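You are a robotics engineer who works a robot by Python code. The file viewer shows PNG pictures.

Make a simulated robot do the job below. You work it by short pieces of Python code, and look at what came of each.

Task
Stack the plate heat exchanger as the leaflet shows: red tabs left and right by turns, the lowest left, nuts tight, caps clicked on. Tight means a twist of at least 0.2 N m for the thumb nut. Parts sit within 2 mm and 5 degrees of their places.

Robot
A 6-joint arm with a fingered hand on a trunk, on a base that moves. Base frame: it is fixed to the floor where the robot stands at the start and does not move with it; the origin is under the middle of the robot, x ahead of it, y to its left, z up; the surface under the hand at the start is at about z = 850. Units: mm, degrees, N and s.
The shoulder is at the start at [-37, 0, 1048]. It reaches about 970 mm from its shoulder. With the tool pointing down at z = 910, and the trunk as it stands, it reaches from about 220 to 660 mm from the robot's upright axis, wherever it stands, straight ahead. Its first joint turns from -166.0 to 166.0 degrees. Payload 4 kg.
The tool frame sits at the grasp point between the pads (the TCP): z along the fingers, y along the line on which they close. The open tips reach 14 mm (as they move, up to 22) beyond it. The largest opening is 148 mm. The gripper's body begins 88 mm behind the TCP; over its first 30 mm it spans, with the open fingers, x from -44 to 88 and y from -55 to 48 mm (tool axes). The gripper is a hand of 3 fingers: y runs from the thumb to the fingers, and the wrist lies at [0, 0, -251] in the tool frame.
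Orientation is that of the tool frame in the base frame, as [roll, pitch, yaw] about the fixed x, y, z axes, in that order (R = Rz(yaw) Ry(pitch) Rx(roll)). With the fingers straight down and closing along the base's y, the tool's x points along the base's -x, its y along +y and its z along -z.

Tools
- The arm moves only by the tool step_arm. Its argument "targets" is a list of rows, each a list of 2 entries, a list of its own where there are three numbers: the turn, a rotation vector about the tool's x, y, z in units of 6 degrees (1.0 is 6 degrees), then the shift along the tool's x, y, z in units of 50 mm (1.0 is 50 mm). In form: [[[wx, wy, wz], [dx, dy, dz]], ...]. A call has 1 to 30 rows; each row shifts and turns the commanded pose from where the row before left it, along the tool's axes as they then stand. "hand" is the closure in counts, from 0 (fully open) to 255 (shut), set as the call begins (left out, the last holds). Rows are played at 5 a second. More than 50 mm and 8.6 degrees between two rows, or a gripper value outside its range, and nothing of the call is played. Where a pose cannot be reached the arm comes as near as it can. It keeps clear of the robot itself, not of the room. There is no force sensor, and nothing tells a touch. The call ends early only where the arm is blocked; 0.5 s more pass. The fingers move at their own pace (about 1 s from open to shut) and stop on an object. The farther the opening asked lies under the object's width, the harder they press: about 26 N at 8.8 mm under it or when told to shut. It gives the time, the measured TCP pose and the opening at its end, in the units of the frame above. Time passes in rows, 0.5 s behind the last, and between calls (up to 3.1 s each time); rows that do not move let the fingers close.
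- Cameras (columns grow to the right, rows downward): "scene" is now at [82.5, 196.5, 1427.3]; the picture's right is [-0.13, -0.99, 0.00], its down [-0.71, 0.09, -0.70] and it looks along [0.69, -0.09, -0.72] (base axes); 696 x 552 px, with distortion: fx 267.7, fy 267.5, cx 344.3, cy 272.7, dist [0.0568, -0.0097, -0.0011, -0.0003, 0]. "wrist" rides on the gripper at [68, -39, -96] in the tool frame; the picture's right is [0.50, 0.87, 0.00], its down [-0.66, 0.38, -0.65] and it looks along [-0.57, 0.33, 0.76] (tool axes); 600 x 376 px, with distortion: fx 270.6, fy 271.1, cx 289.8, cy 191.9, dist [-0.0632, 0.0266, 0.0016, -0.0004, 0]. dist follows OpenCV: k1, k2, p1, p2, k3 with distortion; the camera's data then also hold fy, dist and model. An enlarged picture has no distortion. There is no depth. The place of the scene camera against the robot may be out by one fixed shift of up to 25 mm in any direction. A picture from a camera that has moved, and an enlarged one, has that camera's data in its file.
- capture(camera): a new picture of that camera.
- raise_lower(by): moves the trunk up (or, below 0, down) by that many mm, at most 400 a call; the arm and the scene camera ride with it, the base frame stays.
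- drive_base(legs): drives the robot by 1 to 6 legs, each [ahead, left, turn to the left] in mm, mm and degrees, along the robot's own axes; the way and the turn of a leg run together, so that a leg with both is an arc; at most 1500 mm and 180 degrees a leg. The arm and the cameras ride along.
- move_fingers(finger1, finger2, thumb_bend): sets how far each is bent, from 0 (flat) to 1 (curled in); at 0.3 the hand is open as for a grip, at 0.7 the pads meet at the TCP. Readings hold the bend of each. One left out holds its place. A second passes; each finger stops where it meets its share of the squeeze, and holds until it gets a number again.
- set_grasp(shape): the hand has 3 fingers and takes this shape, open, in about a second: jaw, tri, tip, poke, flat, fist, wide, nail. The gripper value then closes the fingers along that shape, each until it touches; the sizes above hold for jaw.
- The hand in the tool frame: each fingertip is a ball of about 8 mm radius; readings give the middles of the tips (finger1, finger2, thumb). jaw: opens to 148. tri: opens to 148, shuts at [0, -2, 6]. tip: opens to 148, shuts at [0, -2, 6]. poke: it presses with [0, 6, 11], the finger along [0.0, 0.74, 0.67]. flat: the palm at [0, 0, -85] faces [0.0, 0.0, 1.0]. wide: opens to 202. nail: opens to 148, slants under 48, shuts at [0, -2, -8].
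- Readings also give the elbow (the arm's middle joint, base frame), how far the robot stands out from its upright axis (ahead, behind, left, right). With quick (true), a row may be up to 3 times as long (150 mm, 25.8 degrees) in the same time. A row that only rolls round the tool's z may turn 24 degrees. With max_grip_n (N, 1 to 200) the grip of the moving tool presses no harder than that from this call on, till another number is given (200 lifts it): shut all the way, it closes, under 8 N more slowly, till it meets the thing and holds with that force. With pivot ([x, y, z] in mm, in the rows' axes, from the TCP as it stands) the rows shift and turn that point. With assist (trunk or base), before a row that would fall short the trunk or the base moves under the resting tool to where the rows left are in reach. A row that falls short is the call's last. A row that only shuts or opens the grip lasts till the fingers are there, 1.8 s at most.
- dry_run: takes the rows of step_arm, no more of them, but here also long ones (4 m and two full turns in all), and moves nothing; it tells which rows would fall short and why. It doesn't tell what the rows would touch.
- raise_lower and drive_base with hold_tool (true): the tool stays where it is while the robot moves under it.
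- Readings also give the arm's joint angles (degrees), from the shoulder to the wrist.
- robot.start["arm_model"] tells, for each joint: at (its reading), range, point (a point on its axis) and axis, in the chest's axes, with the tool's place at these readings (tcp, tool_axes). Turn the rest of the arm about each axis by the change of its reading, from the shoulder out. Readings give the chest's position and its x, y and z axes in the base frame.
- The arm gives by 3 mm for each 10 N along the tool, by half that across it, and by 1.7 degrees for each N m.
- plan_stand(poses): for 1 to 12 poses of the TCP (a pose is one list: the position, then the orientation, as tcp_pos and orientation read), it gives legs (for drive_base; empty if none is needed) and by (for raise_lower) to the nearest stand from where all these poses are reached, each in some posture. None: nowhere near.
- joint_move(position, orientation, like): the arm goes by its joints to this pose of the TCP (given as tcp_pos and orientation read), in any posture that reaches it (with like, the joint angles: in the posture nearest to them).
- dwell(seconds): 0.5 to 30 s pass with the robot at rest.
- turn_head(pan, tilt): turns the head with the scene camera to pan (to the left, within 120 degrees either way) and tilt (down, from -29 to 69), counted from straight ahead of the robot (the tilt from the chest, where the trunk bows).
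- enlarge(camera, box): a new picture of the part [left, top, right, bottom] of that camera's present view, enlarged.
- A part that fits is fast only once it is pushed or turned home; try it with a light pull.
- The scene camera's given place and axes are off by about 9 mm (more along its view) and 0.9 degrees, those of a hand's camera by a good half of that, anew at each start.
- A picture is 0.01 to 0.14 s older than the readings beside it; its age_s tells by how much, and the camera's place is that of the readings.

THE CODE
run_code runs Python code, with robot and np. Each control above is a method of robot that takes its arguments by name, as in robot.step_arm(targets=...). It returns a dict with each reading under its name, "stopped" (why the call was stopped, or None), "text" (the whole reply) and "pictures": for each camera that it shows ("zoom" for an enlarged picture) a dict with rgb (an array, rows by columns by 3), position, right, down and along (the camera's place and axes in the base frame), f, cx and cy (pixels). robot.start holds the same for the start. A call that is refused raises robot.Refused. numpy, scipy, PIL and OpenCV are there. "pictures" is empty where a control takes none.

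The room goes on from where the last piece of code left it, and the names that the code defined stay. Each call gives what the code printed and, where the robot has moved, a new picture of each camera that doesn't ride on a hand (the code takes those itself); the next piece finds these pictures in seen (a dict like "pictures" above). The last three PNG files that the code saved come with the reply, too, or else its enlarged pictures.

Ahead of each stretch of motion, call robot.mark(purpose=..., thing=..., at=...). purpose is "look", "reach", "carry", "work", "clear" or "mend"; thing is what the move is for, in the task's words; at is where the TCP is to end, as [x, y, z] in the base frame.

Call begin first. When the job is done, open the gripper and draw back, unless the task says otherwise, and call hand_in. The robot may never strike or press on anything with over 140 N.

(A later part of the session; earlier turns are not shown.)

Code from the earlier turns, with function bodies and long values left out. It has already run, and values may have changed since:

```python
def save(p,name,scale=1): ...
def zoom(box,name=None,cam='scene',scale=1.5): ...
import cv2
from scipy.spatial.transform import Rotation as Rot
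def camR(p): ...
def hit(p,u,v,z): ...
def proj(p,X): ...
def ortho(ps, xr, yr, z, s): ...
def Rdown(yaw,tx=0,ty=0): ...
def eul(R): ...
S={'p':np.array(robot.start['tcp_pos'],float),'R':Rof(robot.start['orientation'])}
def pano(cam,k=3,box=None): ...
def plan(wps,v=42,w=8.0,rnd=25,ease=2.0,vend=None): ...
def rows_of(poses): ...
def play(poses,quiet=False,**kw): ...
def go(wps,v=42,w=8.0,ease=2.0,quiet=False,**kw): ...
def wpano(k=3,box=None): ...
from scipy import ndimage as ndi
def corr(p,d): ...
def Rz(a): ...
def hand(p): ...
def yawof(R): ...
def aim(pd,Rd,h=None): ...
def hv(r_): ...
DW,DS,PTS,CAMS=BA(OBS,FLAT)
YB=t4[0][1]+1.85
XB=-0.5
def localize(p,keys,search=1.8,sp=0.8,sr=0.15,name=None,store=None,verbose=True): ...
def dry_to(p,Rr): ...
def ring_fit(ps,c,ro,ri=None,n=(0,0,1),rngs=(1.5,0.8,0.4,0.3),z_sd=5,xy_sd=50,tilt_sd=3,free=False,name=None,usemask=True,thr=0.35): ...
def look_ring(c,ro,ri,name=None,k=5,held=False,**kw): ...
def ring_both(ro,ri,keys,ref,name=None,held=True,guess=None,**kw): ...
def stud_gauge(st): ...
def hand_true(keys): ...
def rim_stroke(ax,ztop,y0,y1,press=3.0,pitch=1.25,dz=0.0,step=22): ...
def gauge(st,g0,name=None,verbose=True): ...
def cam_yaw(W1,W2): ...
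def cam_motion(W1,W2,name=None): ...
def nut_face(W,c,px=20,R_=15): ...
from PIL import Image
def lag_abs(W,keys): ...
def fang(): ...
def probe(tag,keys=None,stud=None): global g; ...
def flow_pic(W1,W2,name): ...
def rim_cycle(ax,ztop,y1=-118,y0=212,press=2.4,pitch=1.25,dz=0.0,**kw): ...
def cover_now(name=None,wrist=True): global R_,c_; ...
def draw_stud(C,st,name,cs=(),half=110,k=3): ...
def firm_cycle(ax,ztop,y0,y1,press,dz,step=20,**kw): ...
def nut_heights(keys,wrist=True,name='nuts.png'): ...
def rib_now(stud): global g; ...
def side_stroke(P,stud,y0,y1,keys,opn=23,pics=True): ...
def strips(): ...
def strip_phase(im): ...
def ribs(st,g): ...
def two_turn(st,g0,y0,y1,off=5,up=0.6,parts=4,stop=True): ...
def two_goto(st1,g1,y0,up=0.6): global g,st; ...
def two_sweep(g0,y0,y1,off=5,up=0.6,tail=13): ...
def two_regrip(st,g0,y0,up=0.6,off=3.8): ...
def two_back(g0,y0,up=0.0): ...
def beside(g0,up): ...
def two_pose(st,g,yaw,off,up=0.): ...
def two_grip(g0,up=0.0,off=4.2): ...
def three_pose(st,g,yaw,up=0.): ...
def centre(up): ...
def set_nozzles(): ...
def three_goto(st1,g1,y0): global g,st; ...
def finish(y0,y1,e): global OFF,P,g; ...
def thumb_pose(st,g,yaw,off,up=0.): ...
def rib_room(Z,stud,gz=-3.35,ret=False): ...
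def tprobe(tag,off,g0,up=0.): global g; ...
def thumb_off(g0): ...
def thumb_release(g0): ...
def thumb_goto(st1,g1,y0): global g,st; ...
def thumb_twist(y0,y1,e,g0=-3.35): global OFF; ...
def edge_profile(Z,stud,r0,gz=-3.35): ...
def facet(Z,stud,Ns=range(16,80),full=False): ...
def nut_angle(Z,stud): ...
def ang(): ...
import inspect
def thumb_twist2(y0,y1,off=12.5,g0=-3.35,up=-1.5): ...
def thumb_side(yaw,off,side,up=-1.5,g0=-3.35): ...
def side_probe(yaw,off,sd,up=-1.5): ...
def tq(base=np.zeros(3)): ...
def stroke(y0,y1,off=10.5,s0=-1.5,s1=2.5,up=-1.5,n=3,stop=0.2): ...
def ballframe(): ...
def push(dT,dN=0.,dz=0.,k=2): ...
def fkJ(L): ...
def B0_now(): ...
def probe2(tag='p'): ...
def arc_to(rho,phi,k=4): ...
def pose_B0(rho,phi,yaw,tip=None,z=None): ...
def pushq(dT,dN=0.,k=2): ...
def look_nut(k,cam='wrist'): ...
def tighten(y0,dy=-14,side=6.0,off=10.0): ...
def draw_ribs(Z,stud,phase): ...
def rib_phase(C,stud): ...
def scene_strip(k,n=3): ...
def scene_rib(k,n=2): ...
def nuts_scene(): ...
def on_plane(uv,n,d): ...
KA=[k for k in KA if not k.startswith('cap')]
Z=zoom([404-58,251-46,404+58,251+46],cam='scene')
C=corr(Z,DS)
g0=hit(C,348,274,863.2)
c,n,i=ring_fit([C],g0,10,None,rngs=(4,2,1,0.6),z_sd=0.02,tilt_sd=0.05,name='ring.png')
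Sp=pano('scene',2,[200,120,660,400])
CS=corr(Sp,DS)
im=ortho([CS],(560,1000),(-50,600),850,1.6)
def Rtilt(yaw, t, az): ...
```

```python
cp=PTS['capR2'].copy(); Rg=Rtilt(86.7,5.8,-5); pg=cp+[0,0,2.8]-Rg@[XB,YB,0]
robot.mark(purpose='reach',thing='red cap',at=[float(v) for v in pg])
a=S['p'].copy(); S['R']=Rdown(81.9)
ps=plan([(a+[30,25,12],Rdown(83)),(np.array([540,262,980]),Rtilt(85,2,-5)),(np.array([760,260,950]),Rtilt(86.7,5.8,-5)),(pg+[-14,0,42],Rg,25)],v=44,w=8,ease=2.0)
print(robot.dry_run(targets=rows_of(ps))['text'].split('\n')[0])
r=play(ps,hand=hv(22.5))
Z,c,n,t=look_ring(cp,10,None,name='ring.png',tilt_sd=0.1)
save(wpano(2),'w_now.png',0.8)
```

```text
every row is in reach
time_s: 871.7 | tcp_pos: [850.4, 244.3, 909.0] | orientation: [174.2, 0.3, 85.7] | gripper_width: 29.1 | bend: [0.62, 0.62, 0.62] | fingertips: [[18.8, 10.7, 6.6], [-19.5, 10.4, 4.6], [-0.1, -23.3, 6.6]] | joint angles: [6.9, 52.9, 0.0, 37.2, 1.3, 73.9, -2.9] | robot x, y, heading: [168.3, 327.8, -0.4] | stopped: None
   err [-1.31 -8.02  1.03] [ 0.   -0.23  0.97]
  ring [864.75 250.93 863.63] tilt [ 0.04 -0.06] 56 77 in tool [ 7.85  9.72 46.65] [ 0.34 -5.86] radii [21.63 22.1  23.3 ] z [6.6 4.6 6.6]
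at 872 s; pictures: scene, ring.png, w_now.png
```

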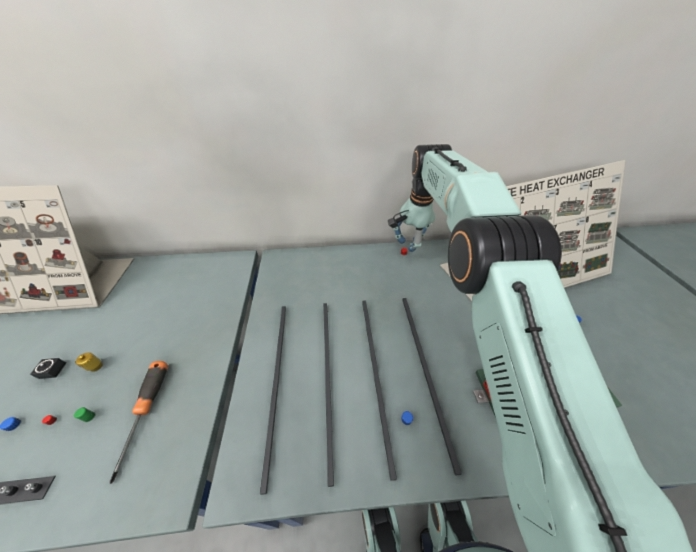

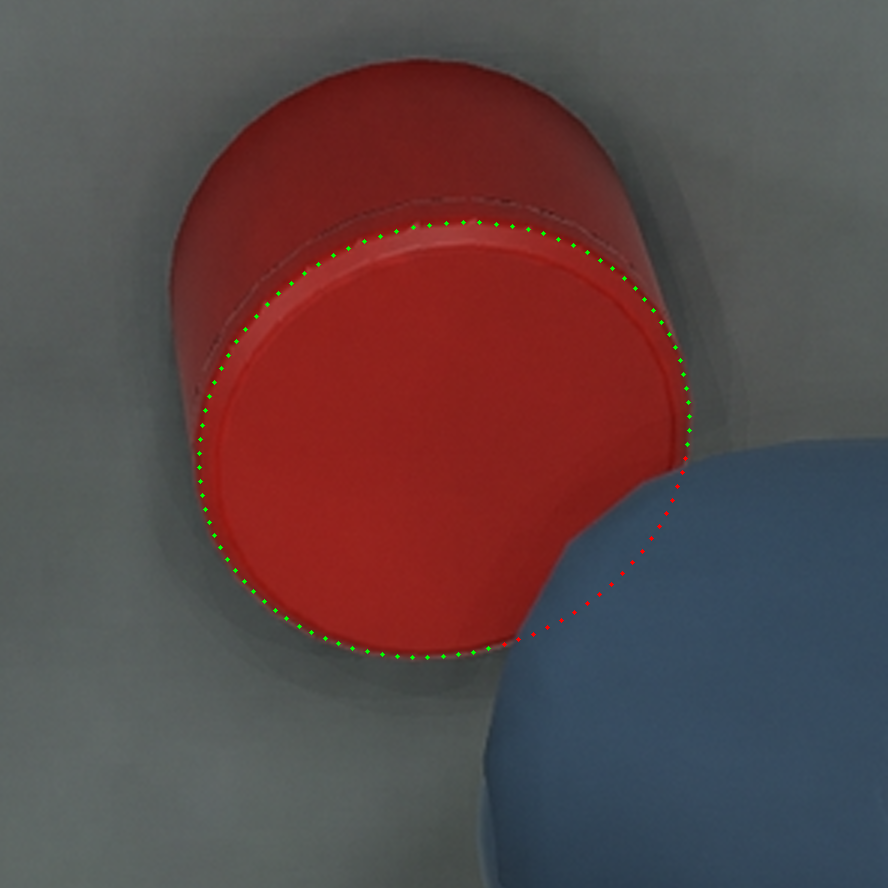

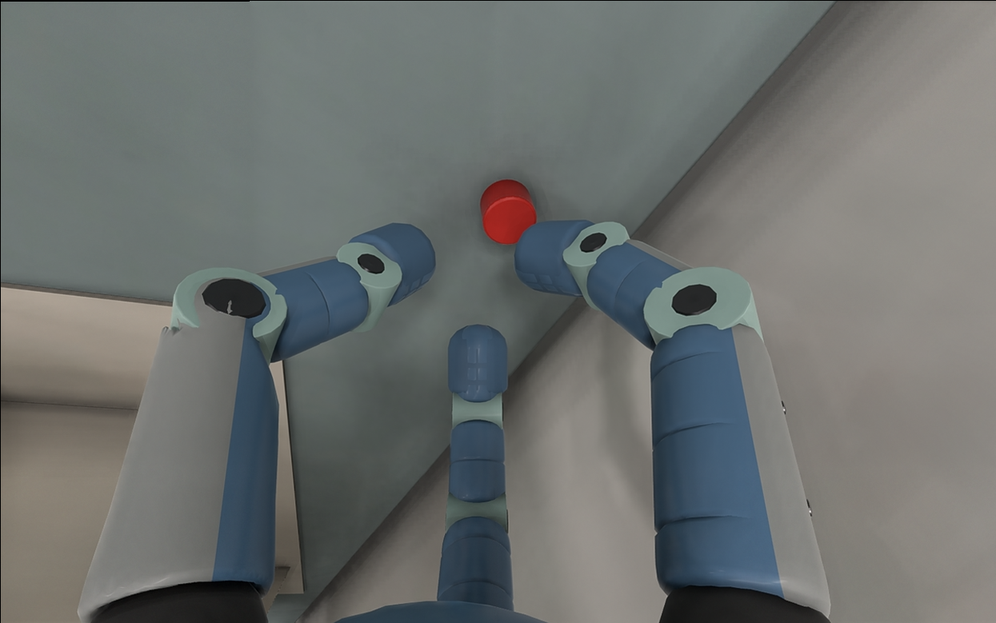

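```python
Rd=Rtilt(86.0,5.8,-5)
pg,Rq=aim(c-Rd@np.array([XB,YB,4.2]),Rd,hand(Z)); print(pg,eul(Rq))
robot.mark(purpose='reach',thing='red cap',at=[float(v) for v in c+[0,0,4.2]])
ps=plan([(pg+[-1,0,24],Rq),(pg+[0,0,13],Rq,14)],v=22,w=8,ease=1.2)
print(robot.dry_run(targets=rows_of(ps+[(pg,Rq)]))['text'].split('\n')[0])
r=play(ps)
Z,c,n,t=look_ring(c,10,None,name='ring.png',tilt_sd=0.1)
```

```text
[865.93 259.38 866.65] [174.22  -0.01  87.07]
every row is in reach
time_s: 872.9 | tcp_pos: [866.0, 250.6, 881.3] | orientation: [174.2, 0.2, 86.1] | gripper_width: 29.1 | bend: [0.62, 0.62, 0.62] | fingertips: [[18.8, 10.7, 6.6], [-19.5, 10.4, 4.6], [-0.1, -23.3, 6.6]] | joint angles: [6.1, 60.0, 0.0, 27.1, 1.1, 76.7, -2.6] | robot x, y, heading: [168.3, 327.8, -0.4] | stopped: None
   err [ 0.07 -8.78  1.65] [-0.02 -0.31  0.94]
  ring [865.47 249.75 863.35] tilt [ 0.03 -0.08] 69 96 in tool [-0.47 -2.47 18.26] [ 0.3  -5.91] radii [21.63 22.1  23.3 ] z [6.6 4.6 6.6]
at 873 s; pictures: scene, ring.png
```

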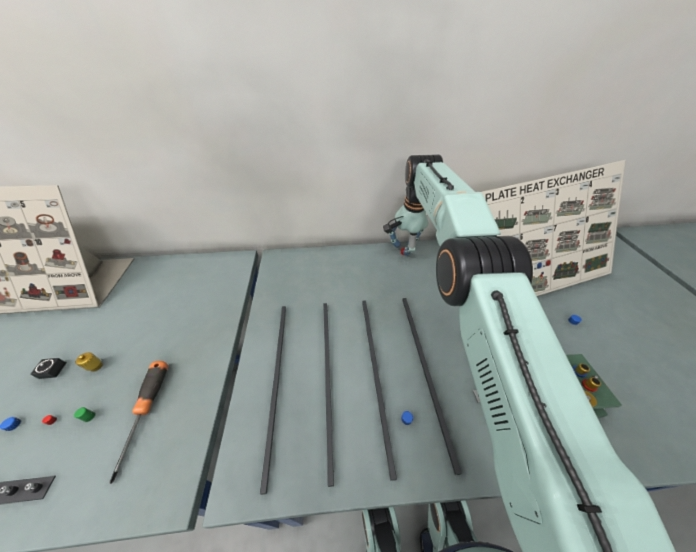

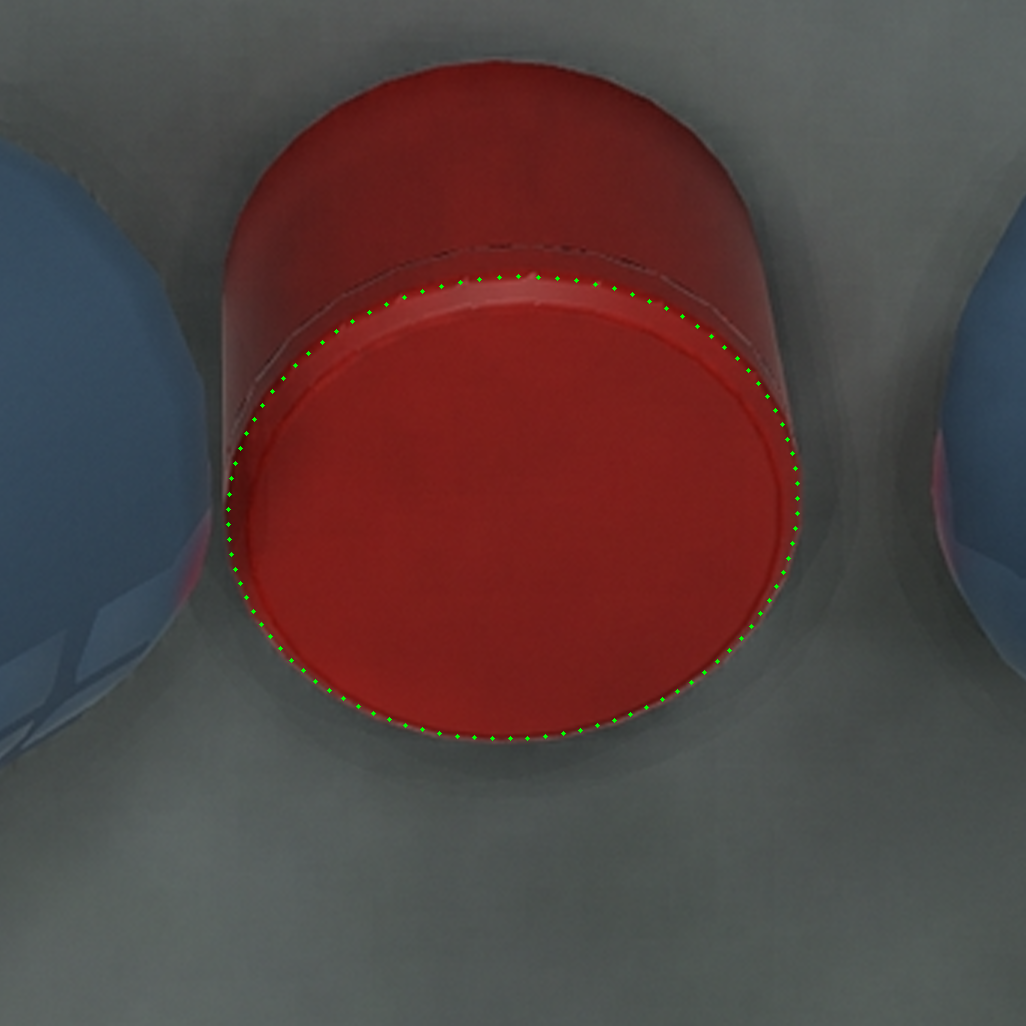

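```python
pg,Rq=aim(c-Rd@np.array([XB,YB,4.0]),Rd,hand(Z))
r=go([(pg,Rq,9)],ease=1.0)
Z,c,n,t=look_ring(c,10,None,tilt_sd=0.1)
r=play([(pg,Rq)]*2,hand=255,max_grip_n=15)
Z,c,n,t=look_ring(c,10,None,name='ring.png',held=True)
```

```text
time_s: 873.9 | tcp_pos: [865.0, 250.6, 866.4] | orientation: [174.2, 0.3, 86.3] | gripper_width: 29.1 | bend: [0.62, 0.62, 0.62] | fingertips: [[18.8, 10.7, 6.6], [-19.5, 10.4, 4.6], [-0.1, -23.3, 6.6]] | joint angles: [6.1, 59.7, 0.0, 30.3, 1.2, 74.0, -2.6] | robot x, y, heading: [168.4, 327.8, -0.4] | stopped: None
   err [ 0.38 -8.84  1.22] [-0.1  -0.49  0.55]
  ring [865.67 251.42 863.95] tilt [ 0.01 -0.04] 61 96 in tool [ 0.21 -0.01  3.61] [ 0.27 -5.82] radii [21.63 22.1  23.3 ] z [6.6 4.6 6.6]
time_s: 875.2 | tcp_pos: [864.8, 250.5, 866.5] | orientation: [174.2, 0.3, 86.3] | gripper_width: 16.2 | bend: [0.67, 0.66, 0.66] | fingertips: [[12.2, 8.6, 4.9], [-13.9, 8.9, 5.2], [-0.3, -13.8, 3.9]] | joint angles: [6.1, 59.7, 0.0, 30.5, 1.2, 73.8, -2.6] | robot x, y, heading: [168.4, 327.8, -0.4] | stopped: None
   err [ 0.18 -8.94  1.32] [-0.1  -0.49  0.55]
  ring [865.55 252.89 867.93] tilt [-0.57  0.18] 19 34 in tool [ 0.51  0.85 -1.34] [ 0.06 -5.25] radii [14.93 16.51 13.8 ] z [4.9 5.2 3.9]
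at 875 s; pictures: scene, ring.png
```

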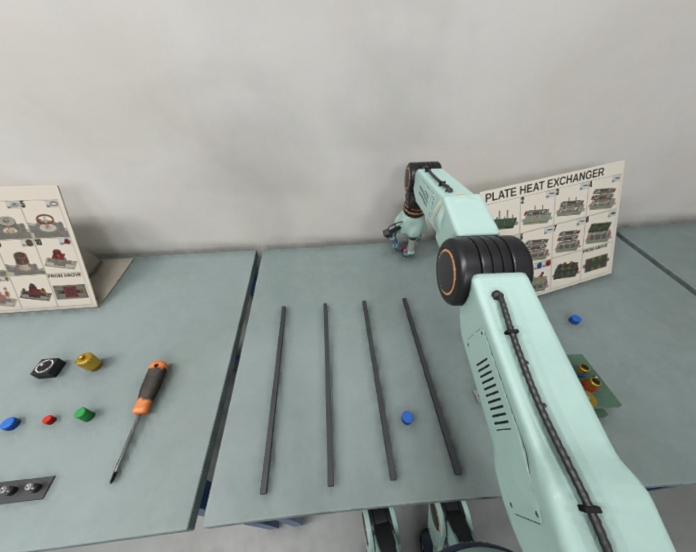

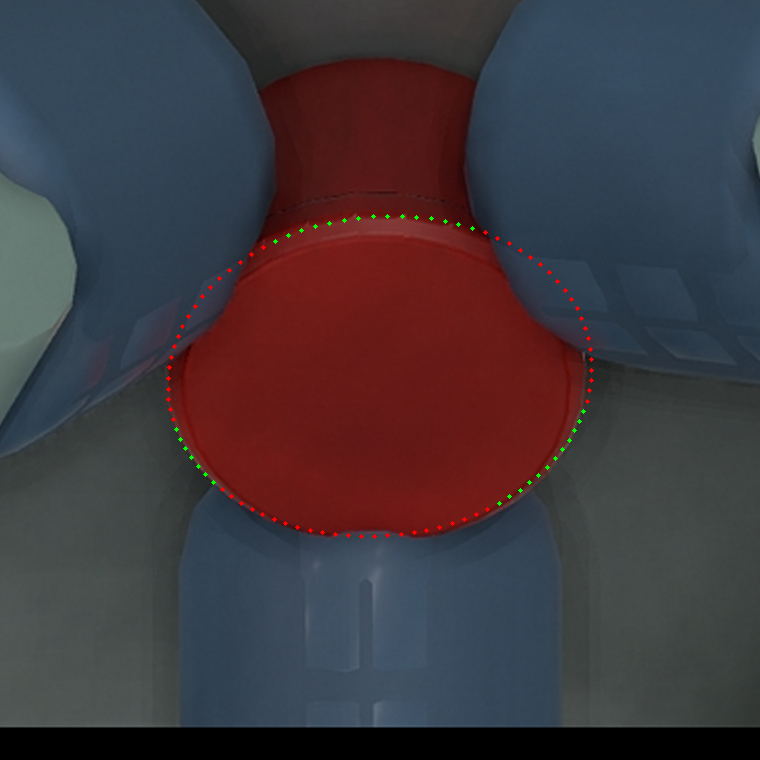

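```python
nz=PTS['nzLF']; Rp=Rz(60)@Rtilt(86.7,5.5,-5); tcap=S['tn'][0].copy()
ph=nz+[0,0,13.5+13]-Rp@tcap-np.array([1,-0.5,0])
robot.mark(purpose='carry',thing='red cap',at=[float(v) for v in nz+[0,0,1]])
a=S['p'].copy()
ps=plan([(a+[-2,0,16],S['R'],10),(a+[-40,2,60],S['R'],30),(np.array([680,275,975]),Rz(18)@S['R']),(np.array([540,255,985]),Rz(42)@S['R']),(ph+[12,10,16],Rp),(ph,Rp,14)],v=44,w=8,ease=2.0)
print(robot.dry_run(targets=rows_of(ps))['text'].split('\n')[0],len(ps))
r=play(ps)
c,n=ring_both(10,None,KA,nz,name='ring.png'); save(S['W'],'w_now.png',0.6); save(S['CS'],'sc.png',1)
```

```text
every row is in reach 17
time_s: 879.1 | tcp_pos: [421.8, 175.7, 959.2] | orientation: [174.4, 0.0, 146.1] | gripper_width: 16.4 | bend: [0.67, 0.66, 0.66] | fingertips: [[13.1, 6.5, 5.5], [-14.4, 7.6, 4.2], [-0.3, -13.8, 3.9]] | joint angles: [35.6, -6.4, 0.0, 132.0, 15.9, 47.2, -102.3] | robot x, y, heading: [168.4, 327.8, -0.4] | stopped: None
   err [-0.67 -0.01  1.95] [-0.1   0.1   0.61]
  ring [424.34 176.64 957.08] tilt [-0.13 -0.35] 17 29 in tool [-1.49  2.32  0.61] [ 0.07 -5.35] radii [14.62 16.28 13.8 ] z [5.5 4.2 3.9]
  loc [-2.12  0.49  0.11  0.01  0.05 -0.09] {'stFR': 24.5, 'stNL': 0.2, 'stNR': 0.1, 'pinL': 0.8, 'pinR': 3.7, 'nzLF': 0.9, 'nzLN': 0.3, 'nzRF': 0.2, 'nzRN': 0.2}
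  true [424.59 174.58 957.15] tilt [-0.12 -0.33]
  wrist [ 1.16 -1.5  24.99]  both [ 1.13 -1.69 24.56] tilt [-5.5  -2.64] 44 55
at 879 s; pictures: scene, ring.png, w_now.png, sc.png
```

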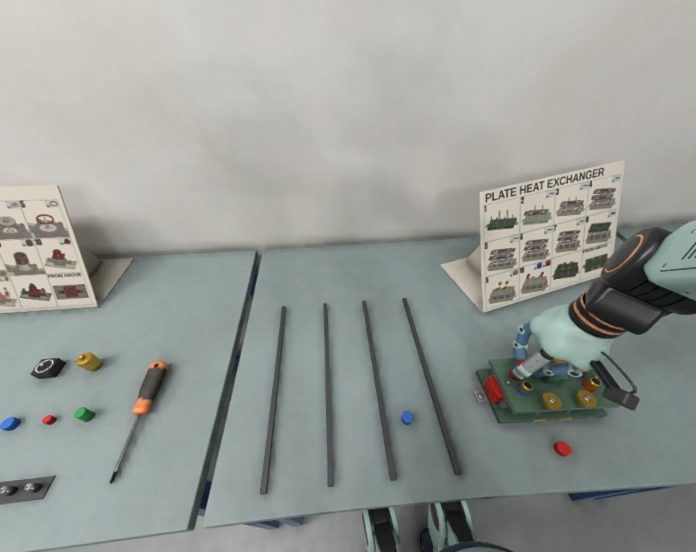

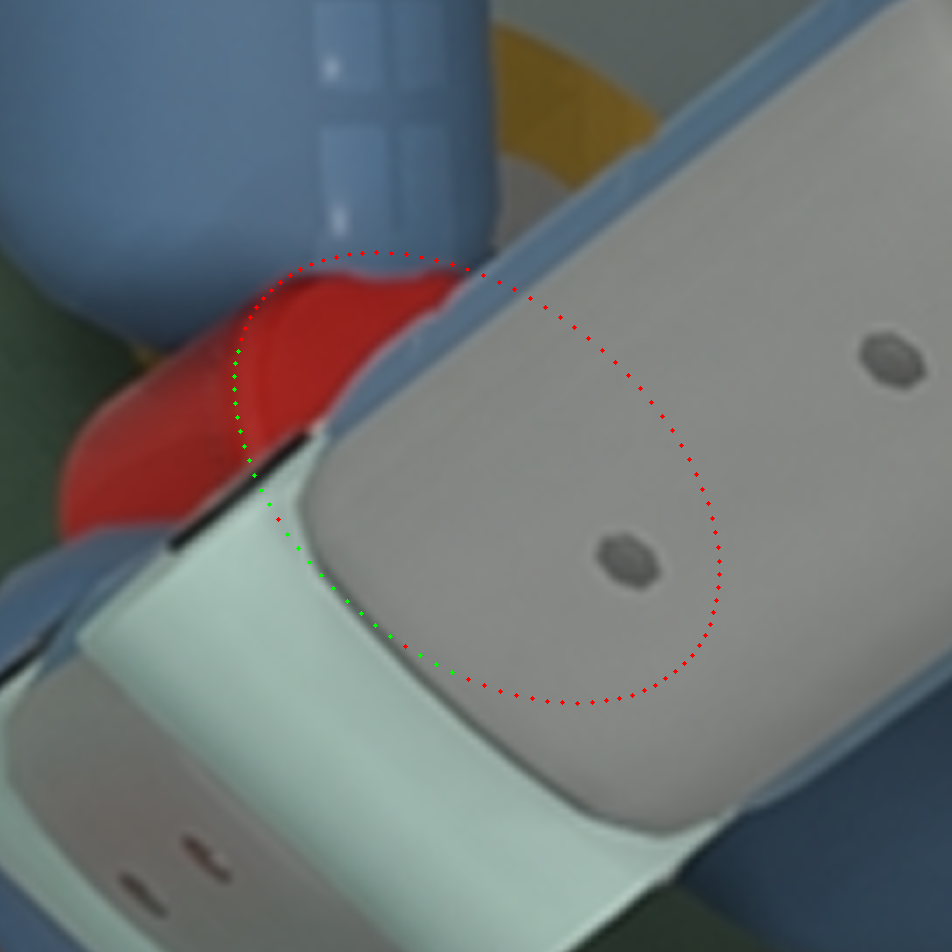

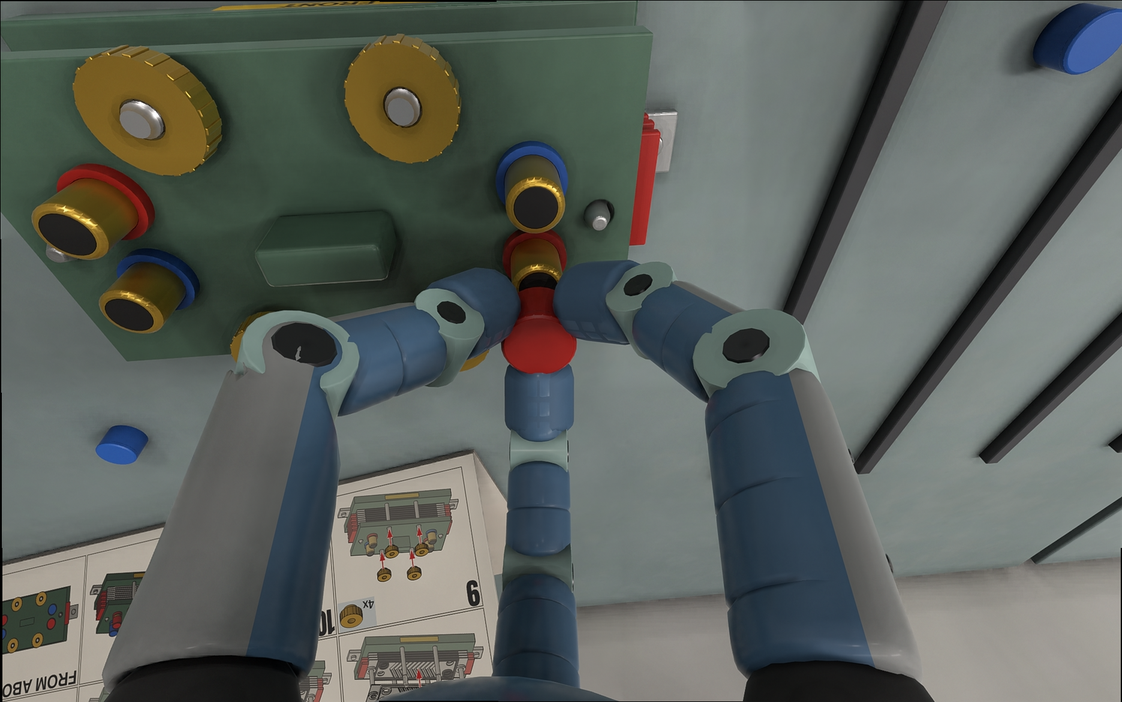

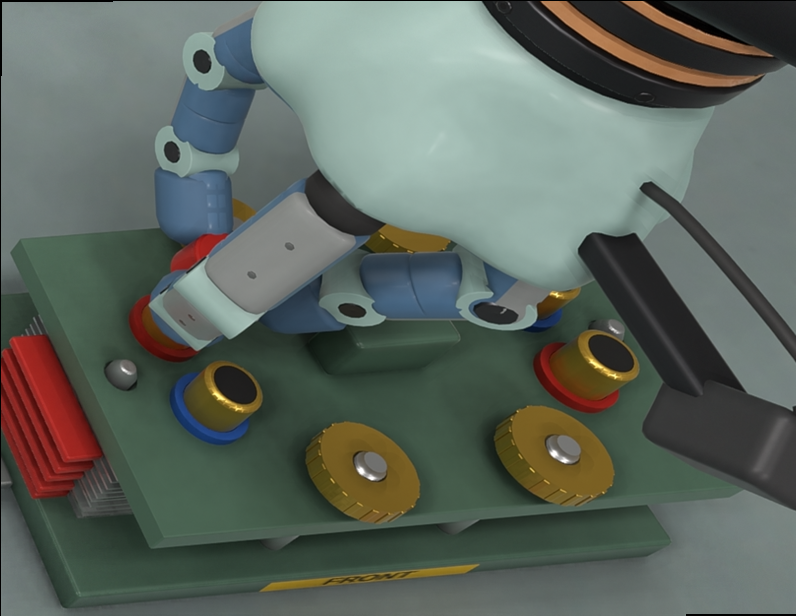

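```python
from scipy.optimize import least_squares
def cap_frame(n):
    n=n/np.linalg.norm(n); e1=np.cross([0,1.,0],n); e1/=np.linalg.norm(e1); return e1,np.cross(n,e1),n
def cap_pts(C,c,n):
    e1,e2,n=cap_frame(n); v=C['position']-c; a0=np.arctan2(v@e2,v@e1); out=[]
    def circ(r,h,ang,kind):
        d=np.cos(ang)[:,None]*e1+np.sin(ang)[:,None]*e2; tng=-np.sin(ang)[:,None]*e1+np.cos(ang)[:,None]*e2
        out.append((c+r*d+h*n,tng,d,np.full(len(ang),kind)))
    circ(10,0,a0+np.radians(np.arange(0,360,3.)),0); circ(10,-13.2,a0+np.radians(np.arange(-75,76,3.)),1)
    rho=np.hypot(v@e1,v@e2); ds=np.arccos(10/rho)
    for s in(-1,1):
        d=np.cos(a0+s*ds)*e1+np.sin(a0+s*ds)*e2; h=np.linspace(-12.5,-1,16); out.append((c+10*d+h[:,None]*n,np.tile(n,(16,1)),np.tile(d,(16,1)),np.full(16,2)))
    return [np.concatenate(x) for x in zip(*out)]
def cap_fit(Cs,c,n,colour='red',rngs=(1.2,0.6,0.35,0.25),tilt_sd=8,name=None,keep=None):
    c=np.array(c,float); n=np.array(n,float); n0=n.copy(); c0=c.copy()
    for rg in rngs:
        obs=[]
        for ci,C in enumerate(Cs):
            X,T,D,K=cap_pts(C,c,n); uv=proj(C,X); t=proj(C,X+0.1*T)-uv; t/=np.linalg.norm(t,axis=1)[:,None]+1e-9; nn=np.c_[-t[:,1],t[:,0]]
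            o=proj(C,X+0.1*D)-uv; nn*=np.sign((nn*o).sum(1))[:,None]; sc=C['f']/np.linalg.norm(C['position']-c); m=max(rg*sc,1.6); ex=max(0.6*sc,3.5)
            s=np.arange(-m-ex,m+ex+.01,0.25); P=(uv[:,None]+nn[:,None]*s[None,:,None]).astype(np.float32); f=cv2.remap(C['rgb'],P[...,0],P[...,1],cv2.INTER_CUBIC).astype(float)+6
            R_c,G_c,B_c=f[...,0],f[...,1],f[...,2]
            if colour=='red': iscap=(R_c>1.7*G_c)&(R_c>1.7*B_c); q=R_c-G_c
            else: iscap=(B_c>1.6*G_c)&(B_c>2.0*R_c); q=B_c-G_c
            fing=(~iscap)&(B_c>1.28*R_c)&(B_c>1.08*G_c)&(B_c<1.55*G_c)
            inner=iscap[:,:3].all(1); outer=iscap[:,-3:].all(1); fo=fing[:,-3:].any(1)|((G_c[:,-1]>130)&(B_c[:,-1]>120))
            g=-ndi.gaussian_filter1d(q/np.median(q[:,:3],1,keepdims=True).clip(8),max(3,0.05*sc/0.25),axis=1,order=1); w=np.abs(s)<=m; k=np.argmax(np.where(w,g,-9),1); j=np.arange(len(k))
            y0,y1,y2=g[j,k-1],g[j,k],g[j,k+1]; off=s[k]+0.125*(y0-y2)/(y0-2*y1+y2-1e-9)
            ok=inner&~fo&(y1>=y0)&(y1>=y2)&(y1>0.004)&((K==0)|~outer)
            if keep is not None: ok&=keep(ci,X,K)
            obs.append((C,uv+nn*off[:,None],nn,ok,sc,K))
        def res(x):
            c1=c+x[:3]; n1=n+np.r_[x[3:]*np.pi/180,0]; r=[]
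            for C,q,nn,ok,sc,K in obs:
                X=cap_pts(C,c1,n1)[0]; r.append((((proj(C,X)-q)*nn).sum(1)/sc/max(0.03,0.35/sc))[ok])
            return np.concatenate(r+[np.degrees((n1/np.linalg.norm(n1)-n0)[:2])/tilt_sd,(c1-c0)/5])
        s_=least_squares(res,np.zeros(5),loss='cauchy',f_scale=1.5); c=c+s_.x[:3]; n=n+np.r_[s_.x[3:]*np.pi/180,0]; n/=np.linalg.norm(n)
    sd=np.sqrt(np.diag(np.linalg.inv(s_.jac.T@s_.jac)))
    if name:
        ims=[]
        for C,q,nn,ok,sc,K in obs:
            X=cap_pts(C,c,n)[0]; uv=proj(C,X); m=proj(C,c-5*n); h=int(19*sc); k=400/h; M=np.array([[k,0,400-k*m[0]],[0,k,400-k*m[1]]]); im=cv2.warpAffine(C['rgb'],M,(800,800),flags=cv2.INTER_CUBIC); im=np.clip(im*1.4,0,255).astype(np.uint8)
            e=np.abs(((uv-q)*nn).sum(1))/sc
            for u,o,ee in zip(uv,ok,e): cv2.circle(im,tuple(np.round((M[:,:2]@u+M[:,2])).astype(int)),2,((0,255,0) if ee<max(0.08,0.7/sc) else (255,255,0)) if o else (255,255,255),-1 if o else 1)
            ims.append(im)
        Image.fromarray(np.hstack(ims)).save(name)
    return c,n,dict(n=[int(o[3].sum()) for o in obs],sd=sd)
for Cs in([S['Cz']],[S['Cz'],S['CS']]):
    c2,n2,i=cap_fit(Cs,nz+[1.16,-1.5,25],np.array([0,0,1.]),name='ring.png'); print(c2-nz,np.degrees(n2[:2]),i)
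```

```text
[ 0.55 -1.74 25.53] [ 0.56 -3.77] {'n': [80], 'sd': array([0.05, 0.01, 0.07, 0.08, 0.24])}
[ 1.26 -1.63 24.59] [ 0.89 -3.33] {'n': [77, 12], 'sd': array([0.04, 0.01, 0.06, 0.09, 0.27])}
at 879 s; pictures: ring.png
```

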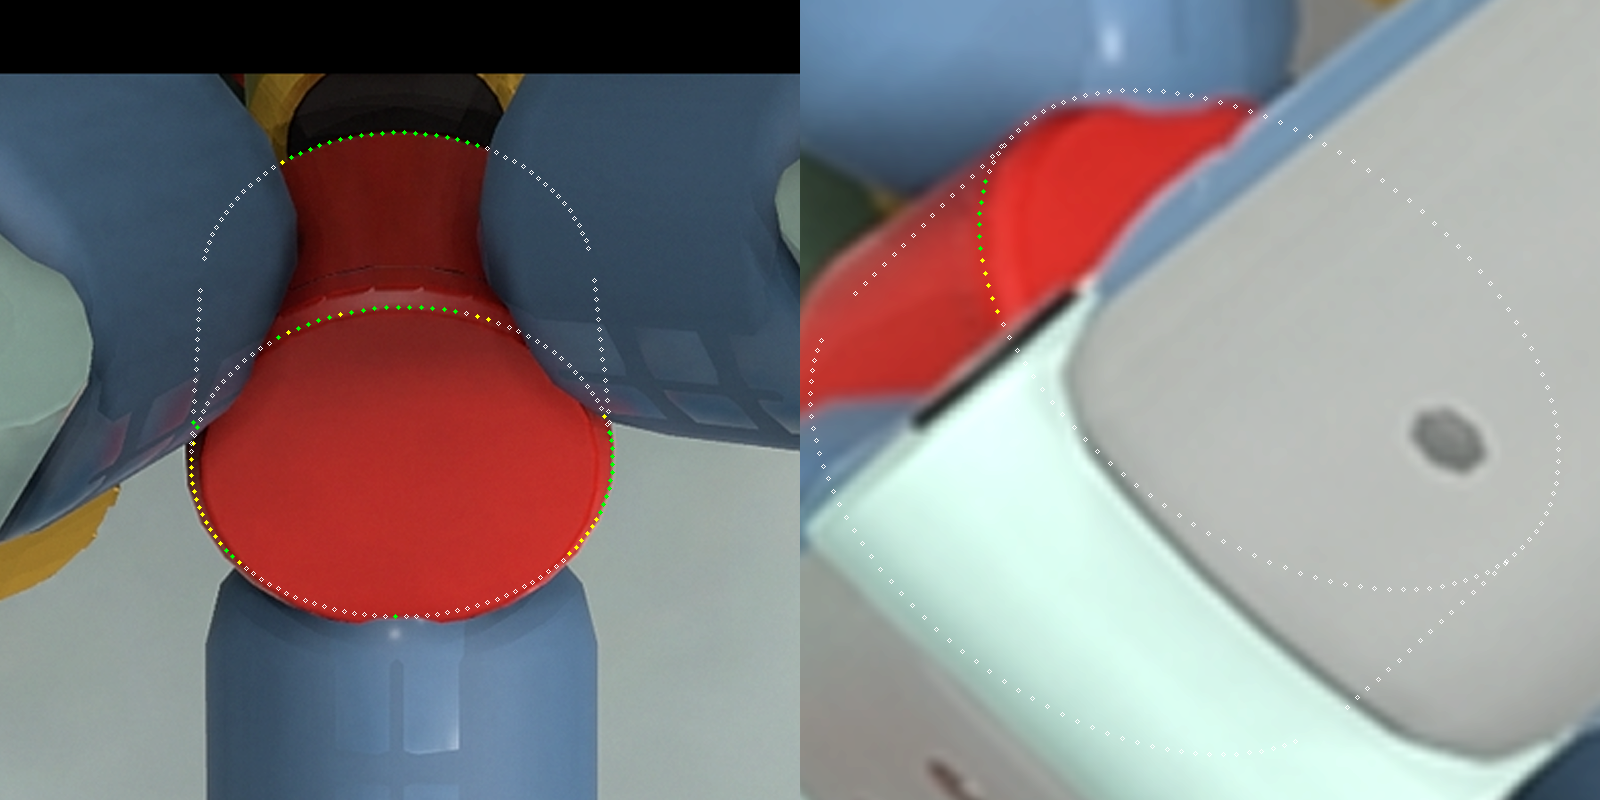

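```python
src=inspect.getsource(cap_fit)
src=src.replace("g=-ndi.gaussian_filter1d(q/np.median(q[:,:3],1,keepdims=True).clip(8),","ci_,co_=np.median(f[:,:3],1),np.median(f[:,-3:],1); lum=f.sum(-1); dv=ci_-co_; mix=((f-co_[:,None])*dv[:,None]).sum(-1)/((dv**2).sum(-1)[:,None]+50); q=np.where(outer[:,None],lum/lum[:,:3].mean(1,keepdims=True),np.clip(mix,0,1))\n            g=-ndi.gaussian_filter1d(q,")
src=src.replace("(y1>0.004)","(y1>0.002)")
exec(src)
for Cs in([S['Cz']],[S['Cz'],S['CS']]):
    c2,n2,i=cap_fit(Cs,nz+[1.0,-1.7,24.7],np.array([-0.08,-0.06,1.]),name='ring.png',rngs=(0.6,0.5,0.35,0.25,0.25)); print(c2-nz,np.degrees(n2[:2]),i, 'bottom',c2-13.2*n2-nz)
print('hand axis',np.degrees(-S['mR'][:2,2]))
```

```text
[-0.02 -1.72 25.7 ] [-3.27 -3.39] {'n': [73], 'sd': array([0.05, 0.01, 0.06, 0.07, 0.19])} bottom [ 0.74 -0.94 12.55]
[ 0.67 -1.63 24.79] [-2.96 -3.14] {'n': [72, 14], 'sd': array([0.05, 0.02, 0.07, 0.08, 0.24])} bottom [ 1.35 -0.9  11.63]
hand axis [-3.12 -4.64]
at 879 s; pictures: ring.png
```

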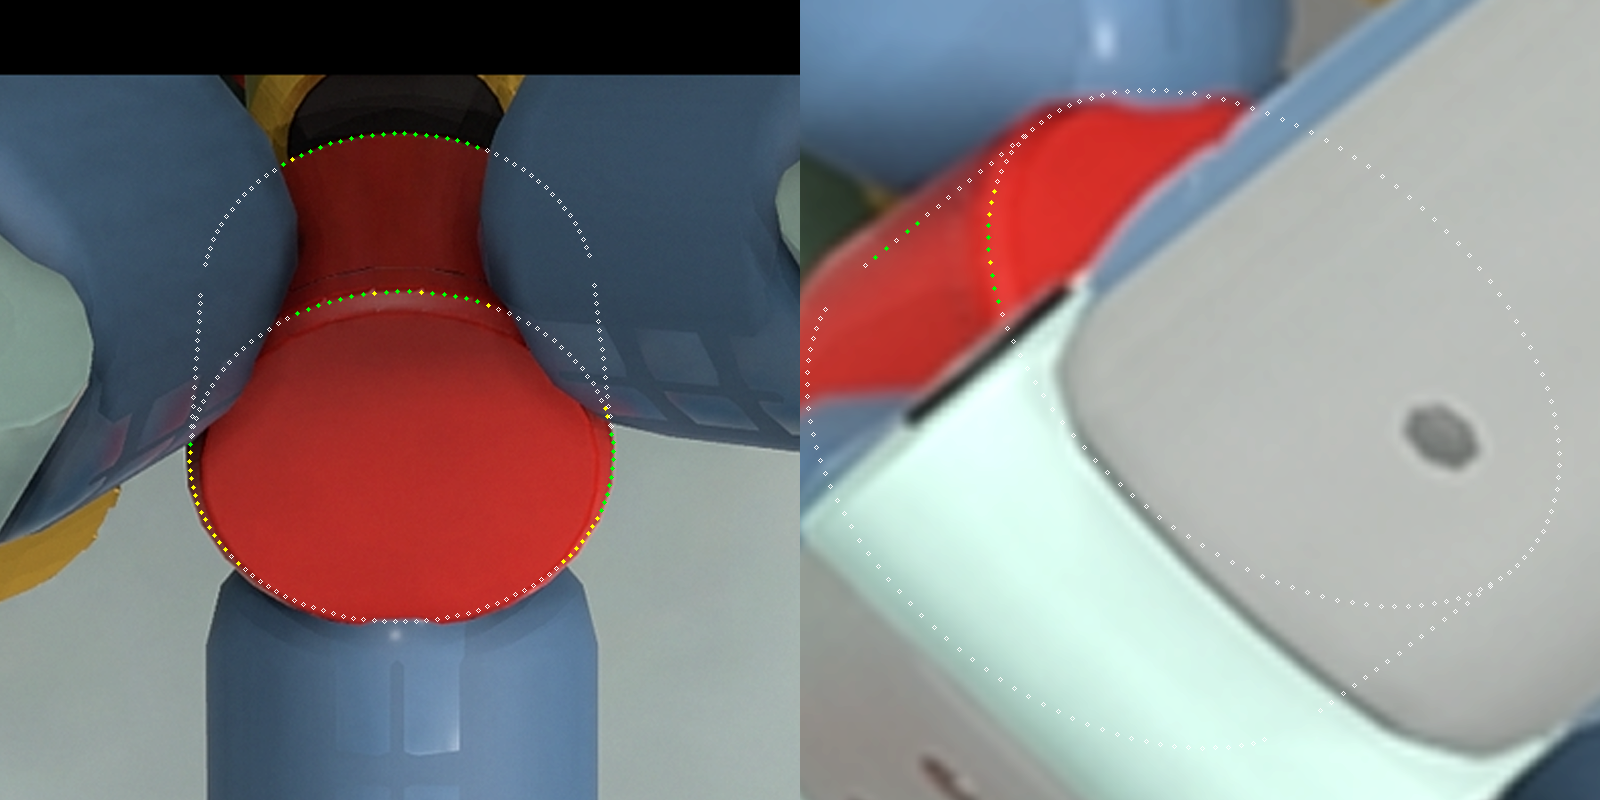

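```python
import glob,os,json
fs=sorted(glob.glob('*_zoom.png'),key=lambda f:int(f.split('_')[0])); print(os.getcwd(),len(fs),fs[-40:])
if fs:
    im=Image.open(fs[-1]); print(im.info)
```

```text
/workdir/runs/start0 0 []
at 879 s; pictures: none, as the robot has not moved
```

```python
def cap_now(guess,n0,colour,ref,name='ring.png',keys=None):
    keys=keys or KA
    p0=robot.capture(camera='wrist')['pictures']['wrist']; hp,hR=hand(p0); uv=proj(corr(p0,DW),hp+hR@[0,0,5.]); w,h=120,376/5
    Z=zoom([uv[0]-w/2,uv[1]-h/2,uv[0]+w/2,uv[1]+h/2],cam='wrist'); W=wpano(3); C0=corr(W,DW); C=localize(C0,keys,search=3.5,sp=1.5,sr=0.2,verbose=False); S['W']=W; S['C']=C; S['Z']=Z
    S['Cz']=dict(Z,position=C['position'],right=C['right'],down=C['down'],along=C['along'])
    cs=corr(robot.capture(camera='scene')['pictures']['scene'],DS); u=proj(cs,np.array([407,117,920.]))
    Sp=pano('scene',6,[int(u[0]-75),int(u[1]-55),int(u[0]+75),int(u[1]+55)]); S['CS']=localize(corr(Sp,DS),keys,search=3.5,sp=2,sr=0.2,verbose=False)
    D=camR(C)@camR(C0).T; hp,hR=hand(W); S['hp'],S['hR']=C['position']+D@(hp-C0['position']),D@hR
    if guess is None: guess=S['hp']+S['hR']@S['ct']; n0=S['hR']@S['cn']
    out=[]
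    for Cs in([S['Cz']],[S['Cz'],S['CS']]):
        c,n,i=cap_fit(Cs,guess,n0,colour,name=name,rngs=(0.6,0.5,0.35,0.25,0.25)); print('  top',c-ref,'tilt',np.degrees(n[:2]),'bottom',c-13.2*n-ref,i['n'],'in tool',S['hR'].T@(c-S['hp']))
    S['ct'],S['cn']=S['hR'].T@(c-S['hp']),S['hR'].T@n; print('  hand axis',np.degrees(-S['hR'][:2,2]),'hand-cmd',S['hp']-S['p']); return c,n
C0=corr(S['W'],DW); D=camR(S['C'])@camR(C0).T; hp,hR=hand(S['W']); S['hp'],S['hR']=S['C']['position']+D@(hp-C0['position']),D@hR
n2=np.r_[np.radians([-3.4,-3.5]),1]; n2/=np.linalg.norm(n2); S['ct'],S['cn']=S['hR'].T@(c2-S['hp']),S['hR'].T@n2
def cap_to(c,n,cd):
    D=Rot.align_vectors([[0,0,1.]],[n])[0].as_matrix(); hp1=cd+D@(S['hp']-c); return S['p']+hp1-S['hp'],D@S['R']
p1,R1=cap_to(c2,n2,nz+[0,0,13.2+3])
robot.mark(purpose='carry',thing='red cap',at=[float(v) for v in nz+[0,0,1]])
go([(p1,R1,7)],w=3,ease=1.0)
c,n=cap_now(None,None,'red',nz)
```

```text
time_s: 880.1 | tcp_pos: [421.6, 175.3, 949.4] | orientation: [179.4, -0.6, 145.8] | gripper_width: 16.4 | bend: [0.67, 0.66, 0.66] | fingertips: [[13.1, 6.5, 5.5], [-14.4, 7.6, 4.2], [-0.3, -13.8, 3.9]] | joint angles: [31.3, -5.5, 0.0, 132.0, 8.4, 45.6, -92.9] | robot x, y, heading: [168.4, 327.8, -0.4] | stopped: None
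   err [-0.25 -2.08  0.56] [ 0.11 -0.16  0.87]
  top [-0.17 -1.04 17.16] tilt [0.   0.43] bottom [-0.17 -1.14  3.96] [75] in tool [-0.67  1.53 -0.21]
  top [-0.17 -1.04 17.16] tilt [0.   0.43] bottom [-0.17 -1.14  3.96] [75, 0] in tool [-0.67  1.53 -0.21]
  hand axis [ 0.18 -0.82] hand-cmd [ 0.01 -3.21  0.26]
at 880 s; pictures: scene, ring.png
```

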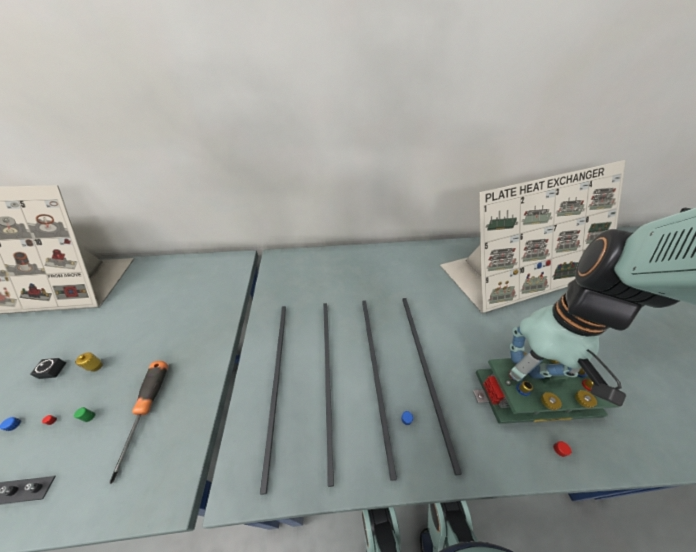

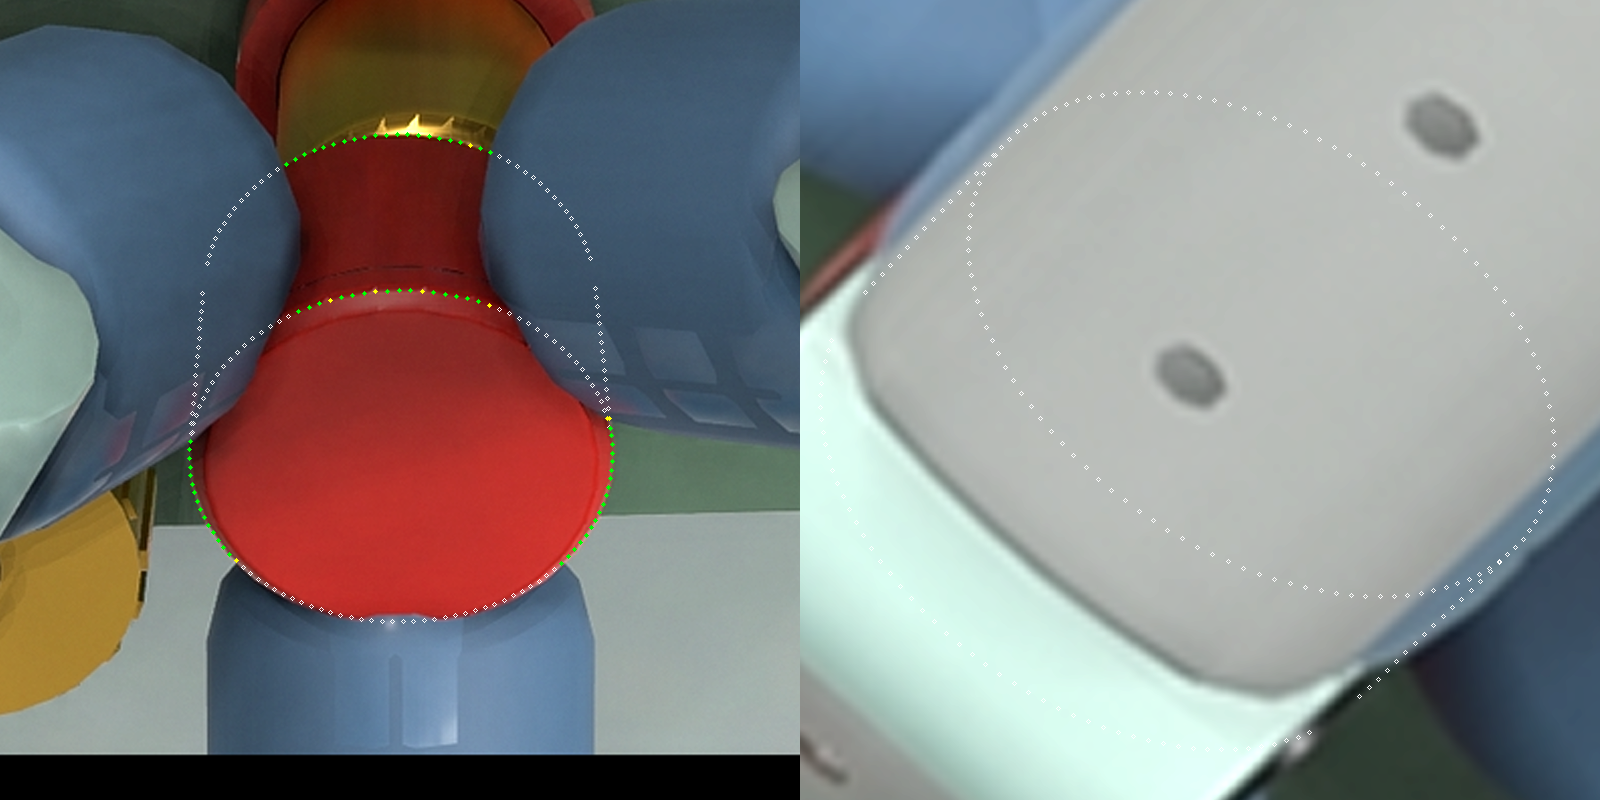

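```python
p1,R1=cap_to(c,n,nz+[0,0.15,13.2+1.5]); p2=p1-[0,0,5.5]
robot.mark(purpose='carry',thing='red cap',at=[float(v) for v in nz+[0,0,9]])
play([(p1,R1),(p1-[0,0,2.5],R1),(p2,R1)])
c,n=cap_now(None,None,'red',nz)
```

```text
time_s: 881.0 | tcp_pos: [420.6, 176.5, 944.8] | orientation: [178.9, -0.7, 146.0] | gripper_width: 16.8 | bend: [0.67, 0.66, 0.66] | fingertips: [[11.8, 7.0, 5.0], [-15.2, 7.3, 4.9], [-0.3, -13.8, 3.9]] | joint angles: [31.4, -4.9, 0.0, 132.3, 9.1, 44.8, -93.7] | robot x, y, heading: [168.3, 327.8, -0.4] | stopped: None
   err [-1.41 -2.06  3.93] [-0.03 -0.3   0.67]
  top [-1.21 -0.82 14.  ] tilt [-2.16 -1.89] bottom [-0.71 -0.39  0.82] [69] in tool [-0.49  0.72 -1.7 ]
  top [-1.21 -0.82 14.  ] tilt [-2.16 -1.89] bottom [-0.71 -0.39  0.82] [69, 0] in tool [-0.49  0.72 -1.7 ]
  hand axis [ 0.09 -1.32] hand-cmd [-0.6  -3.58  3.58]
at 881 s; pictures: scene, ring.png
```

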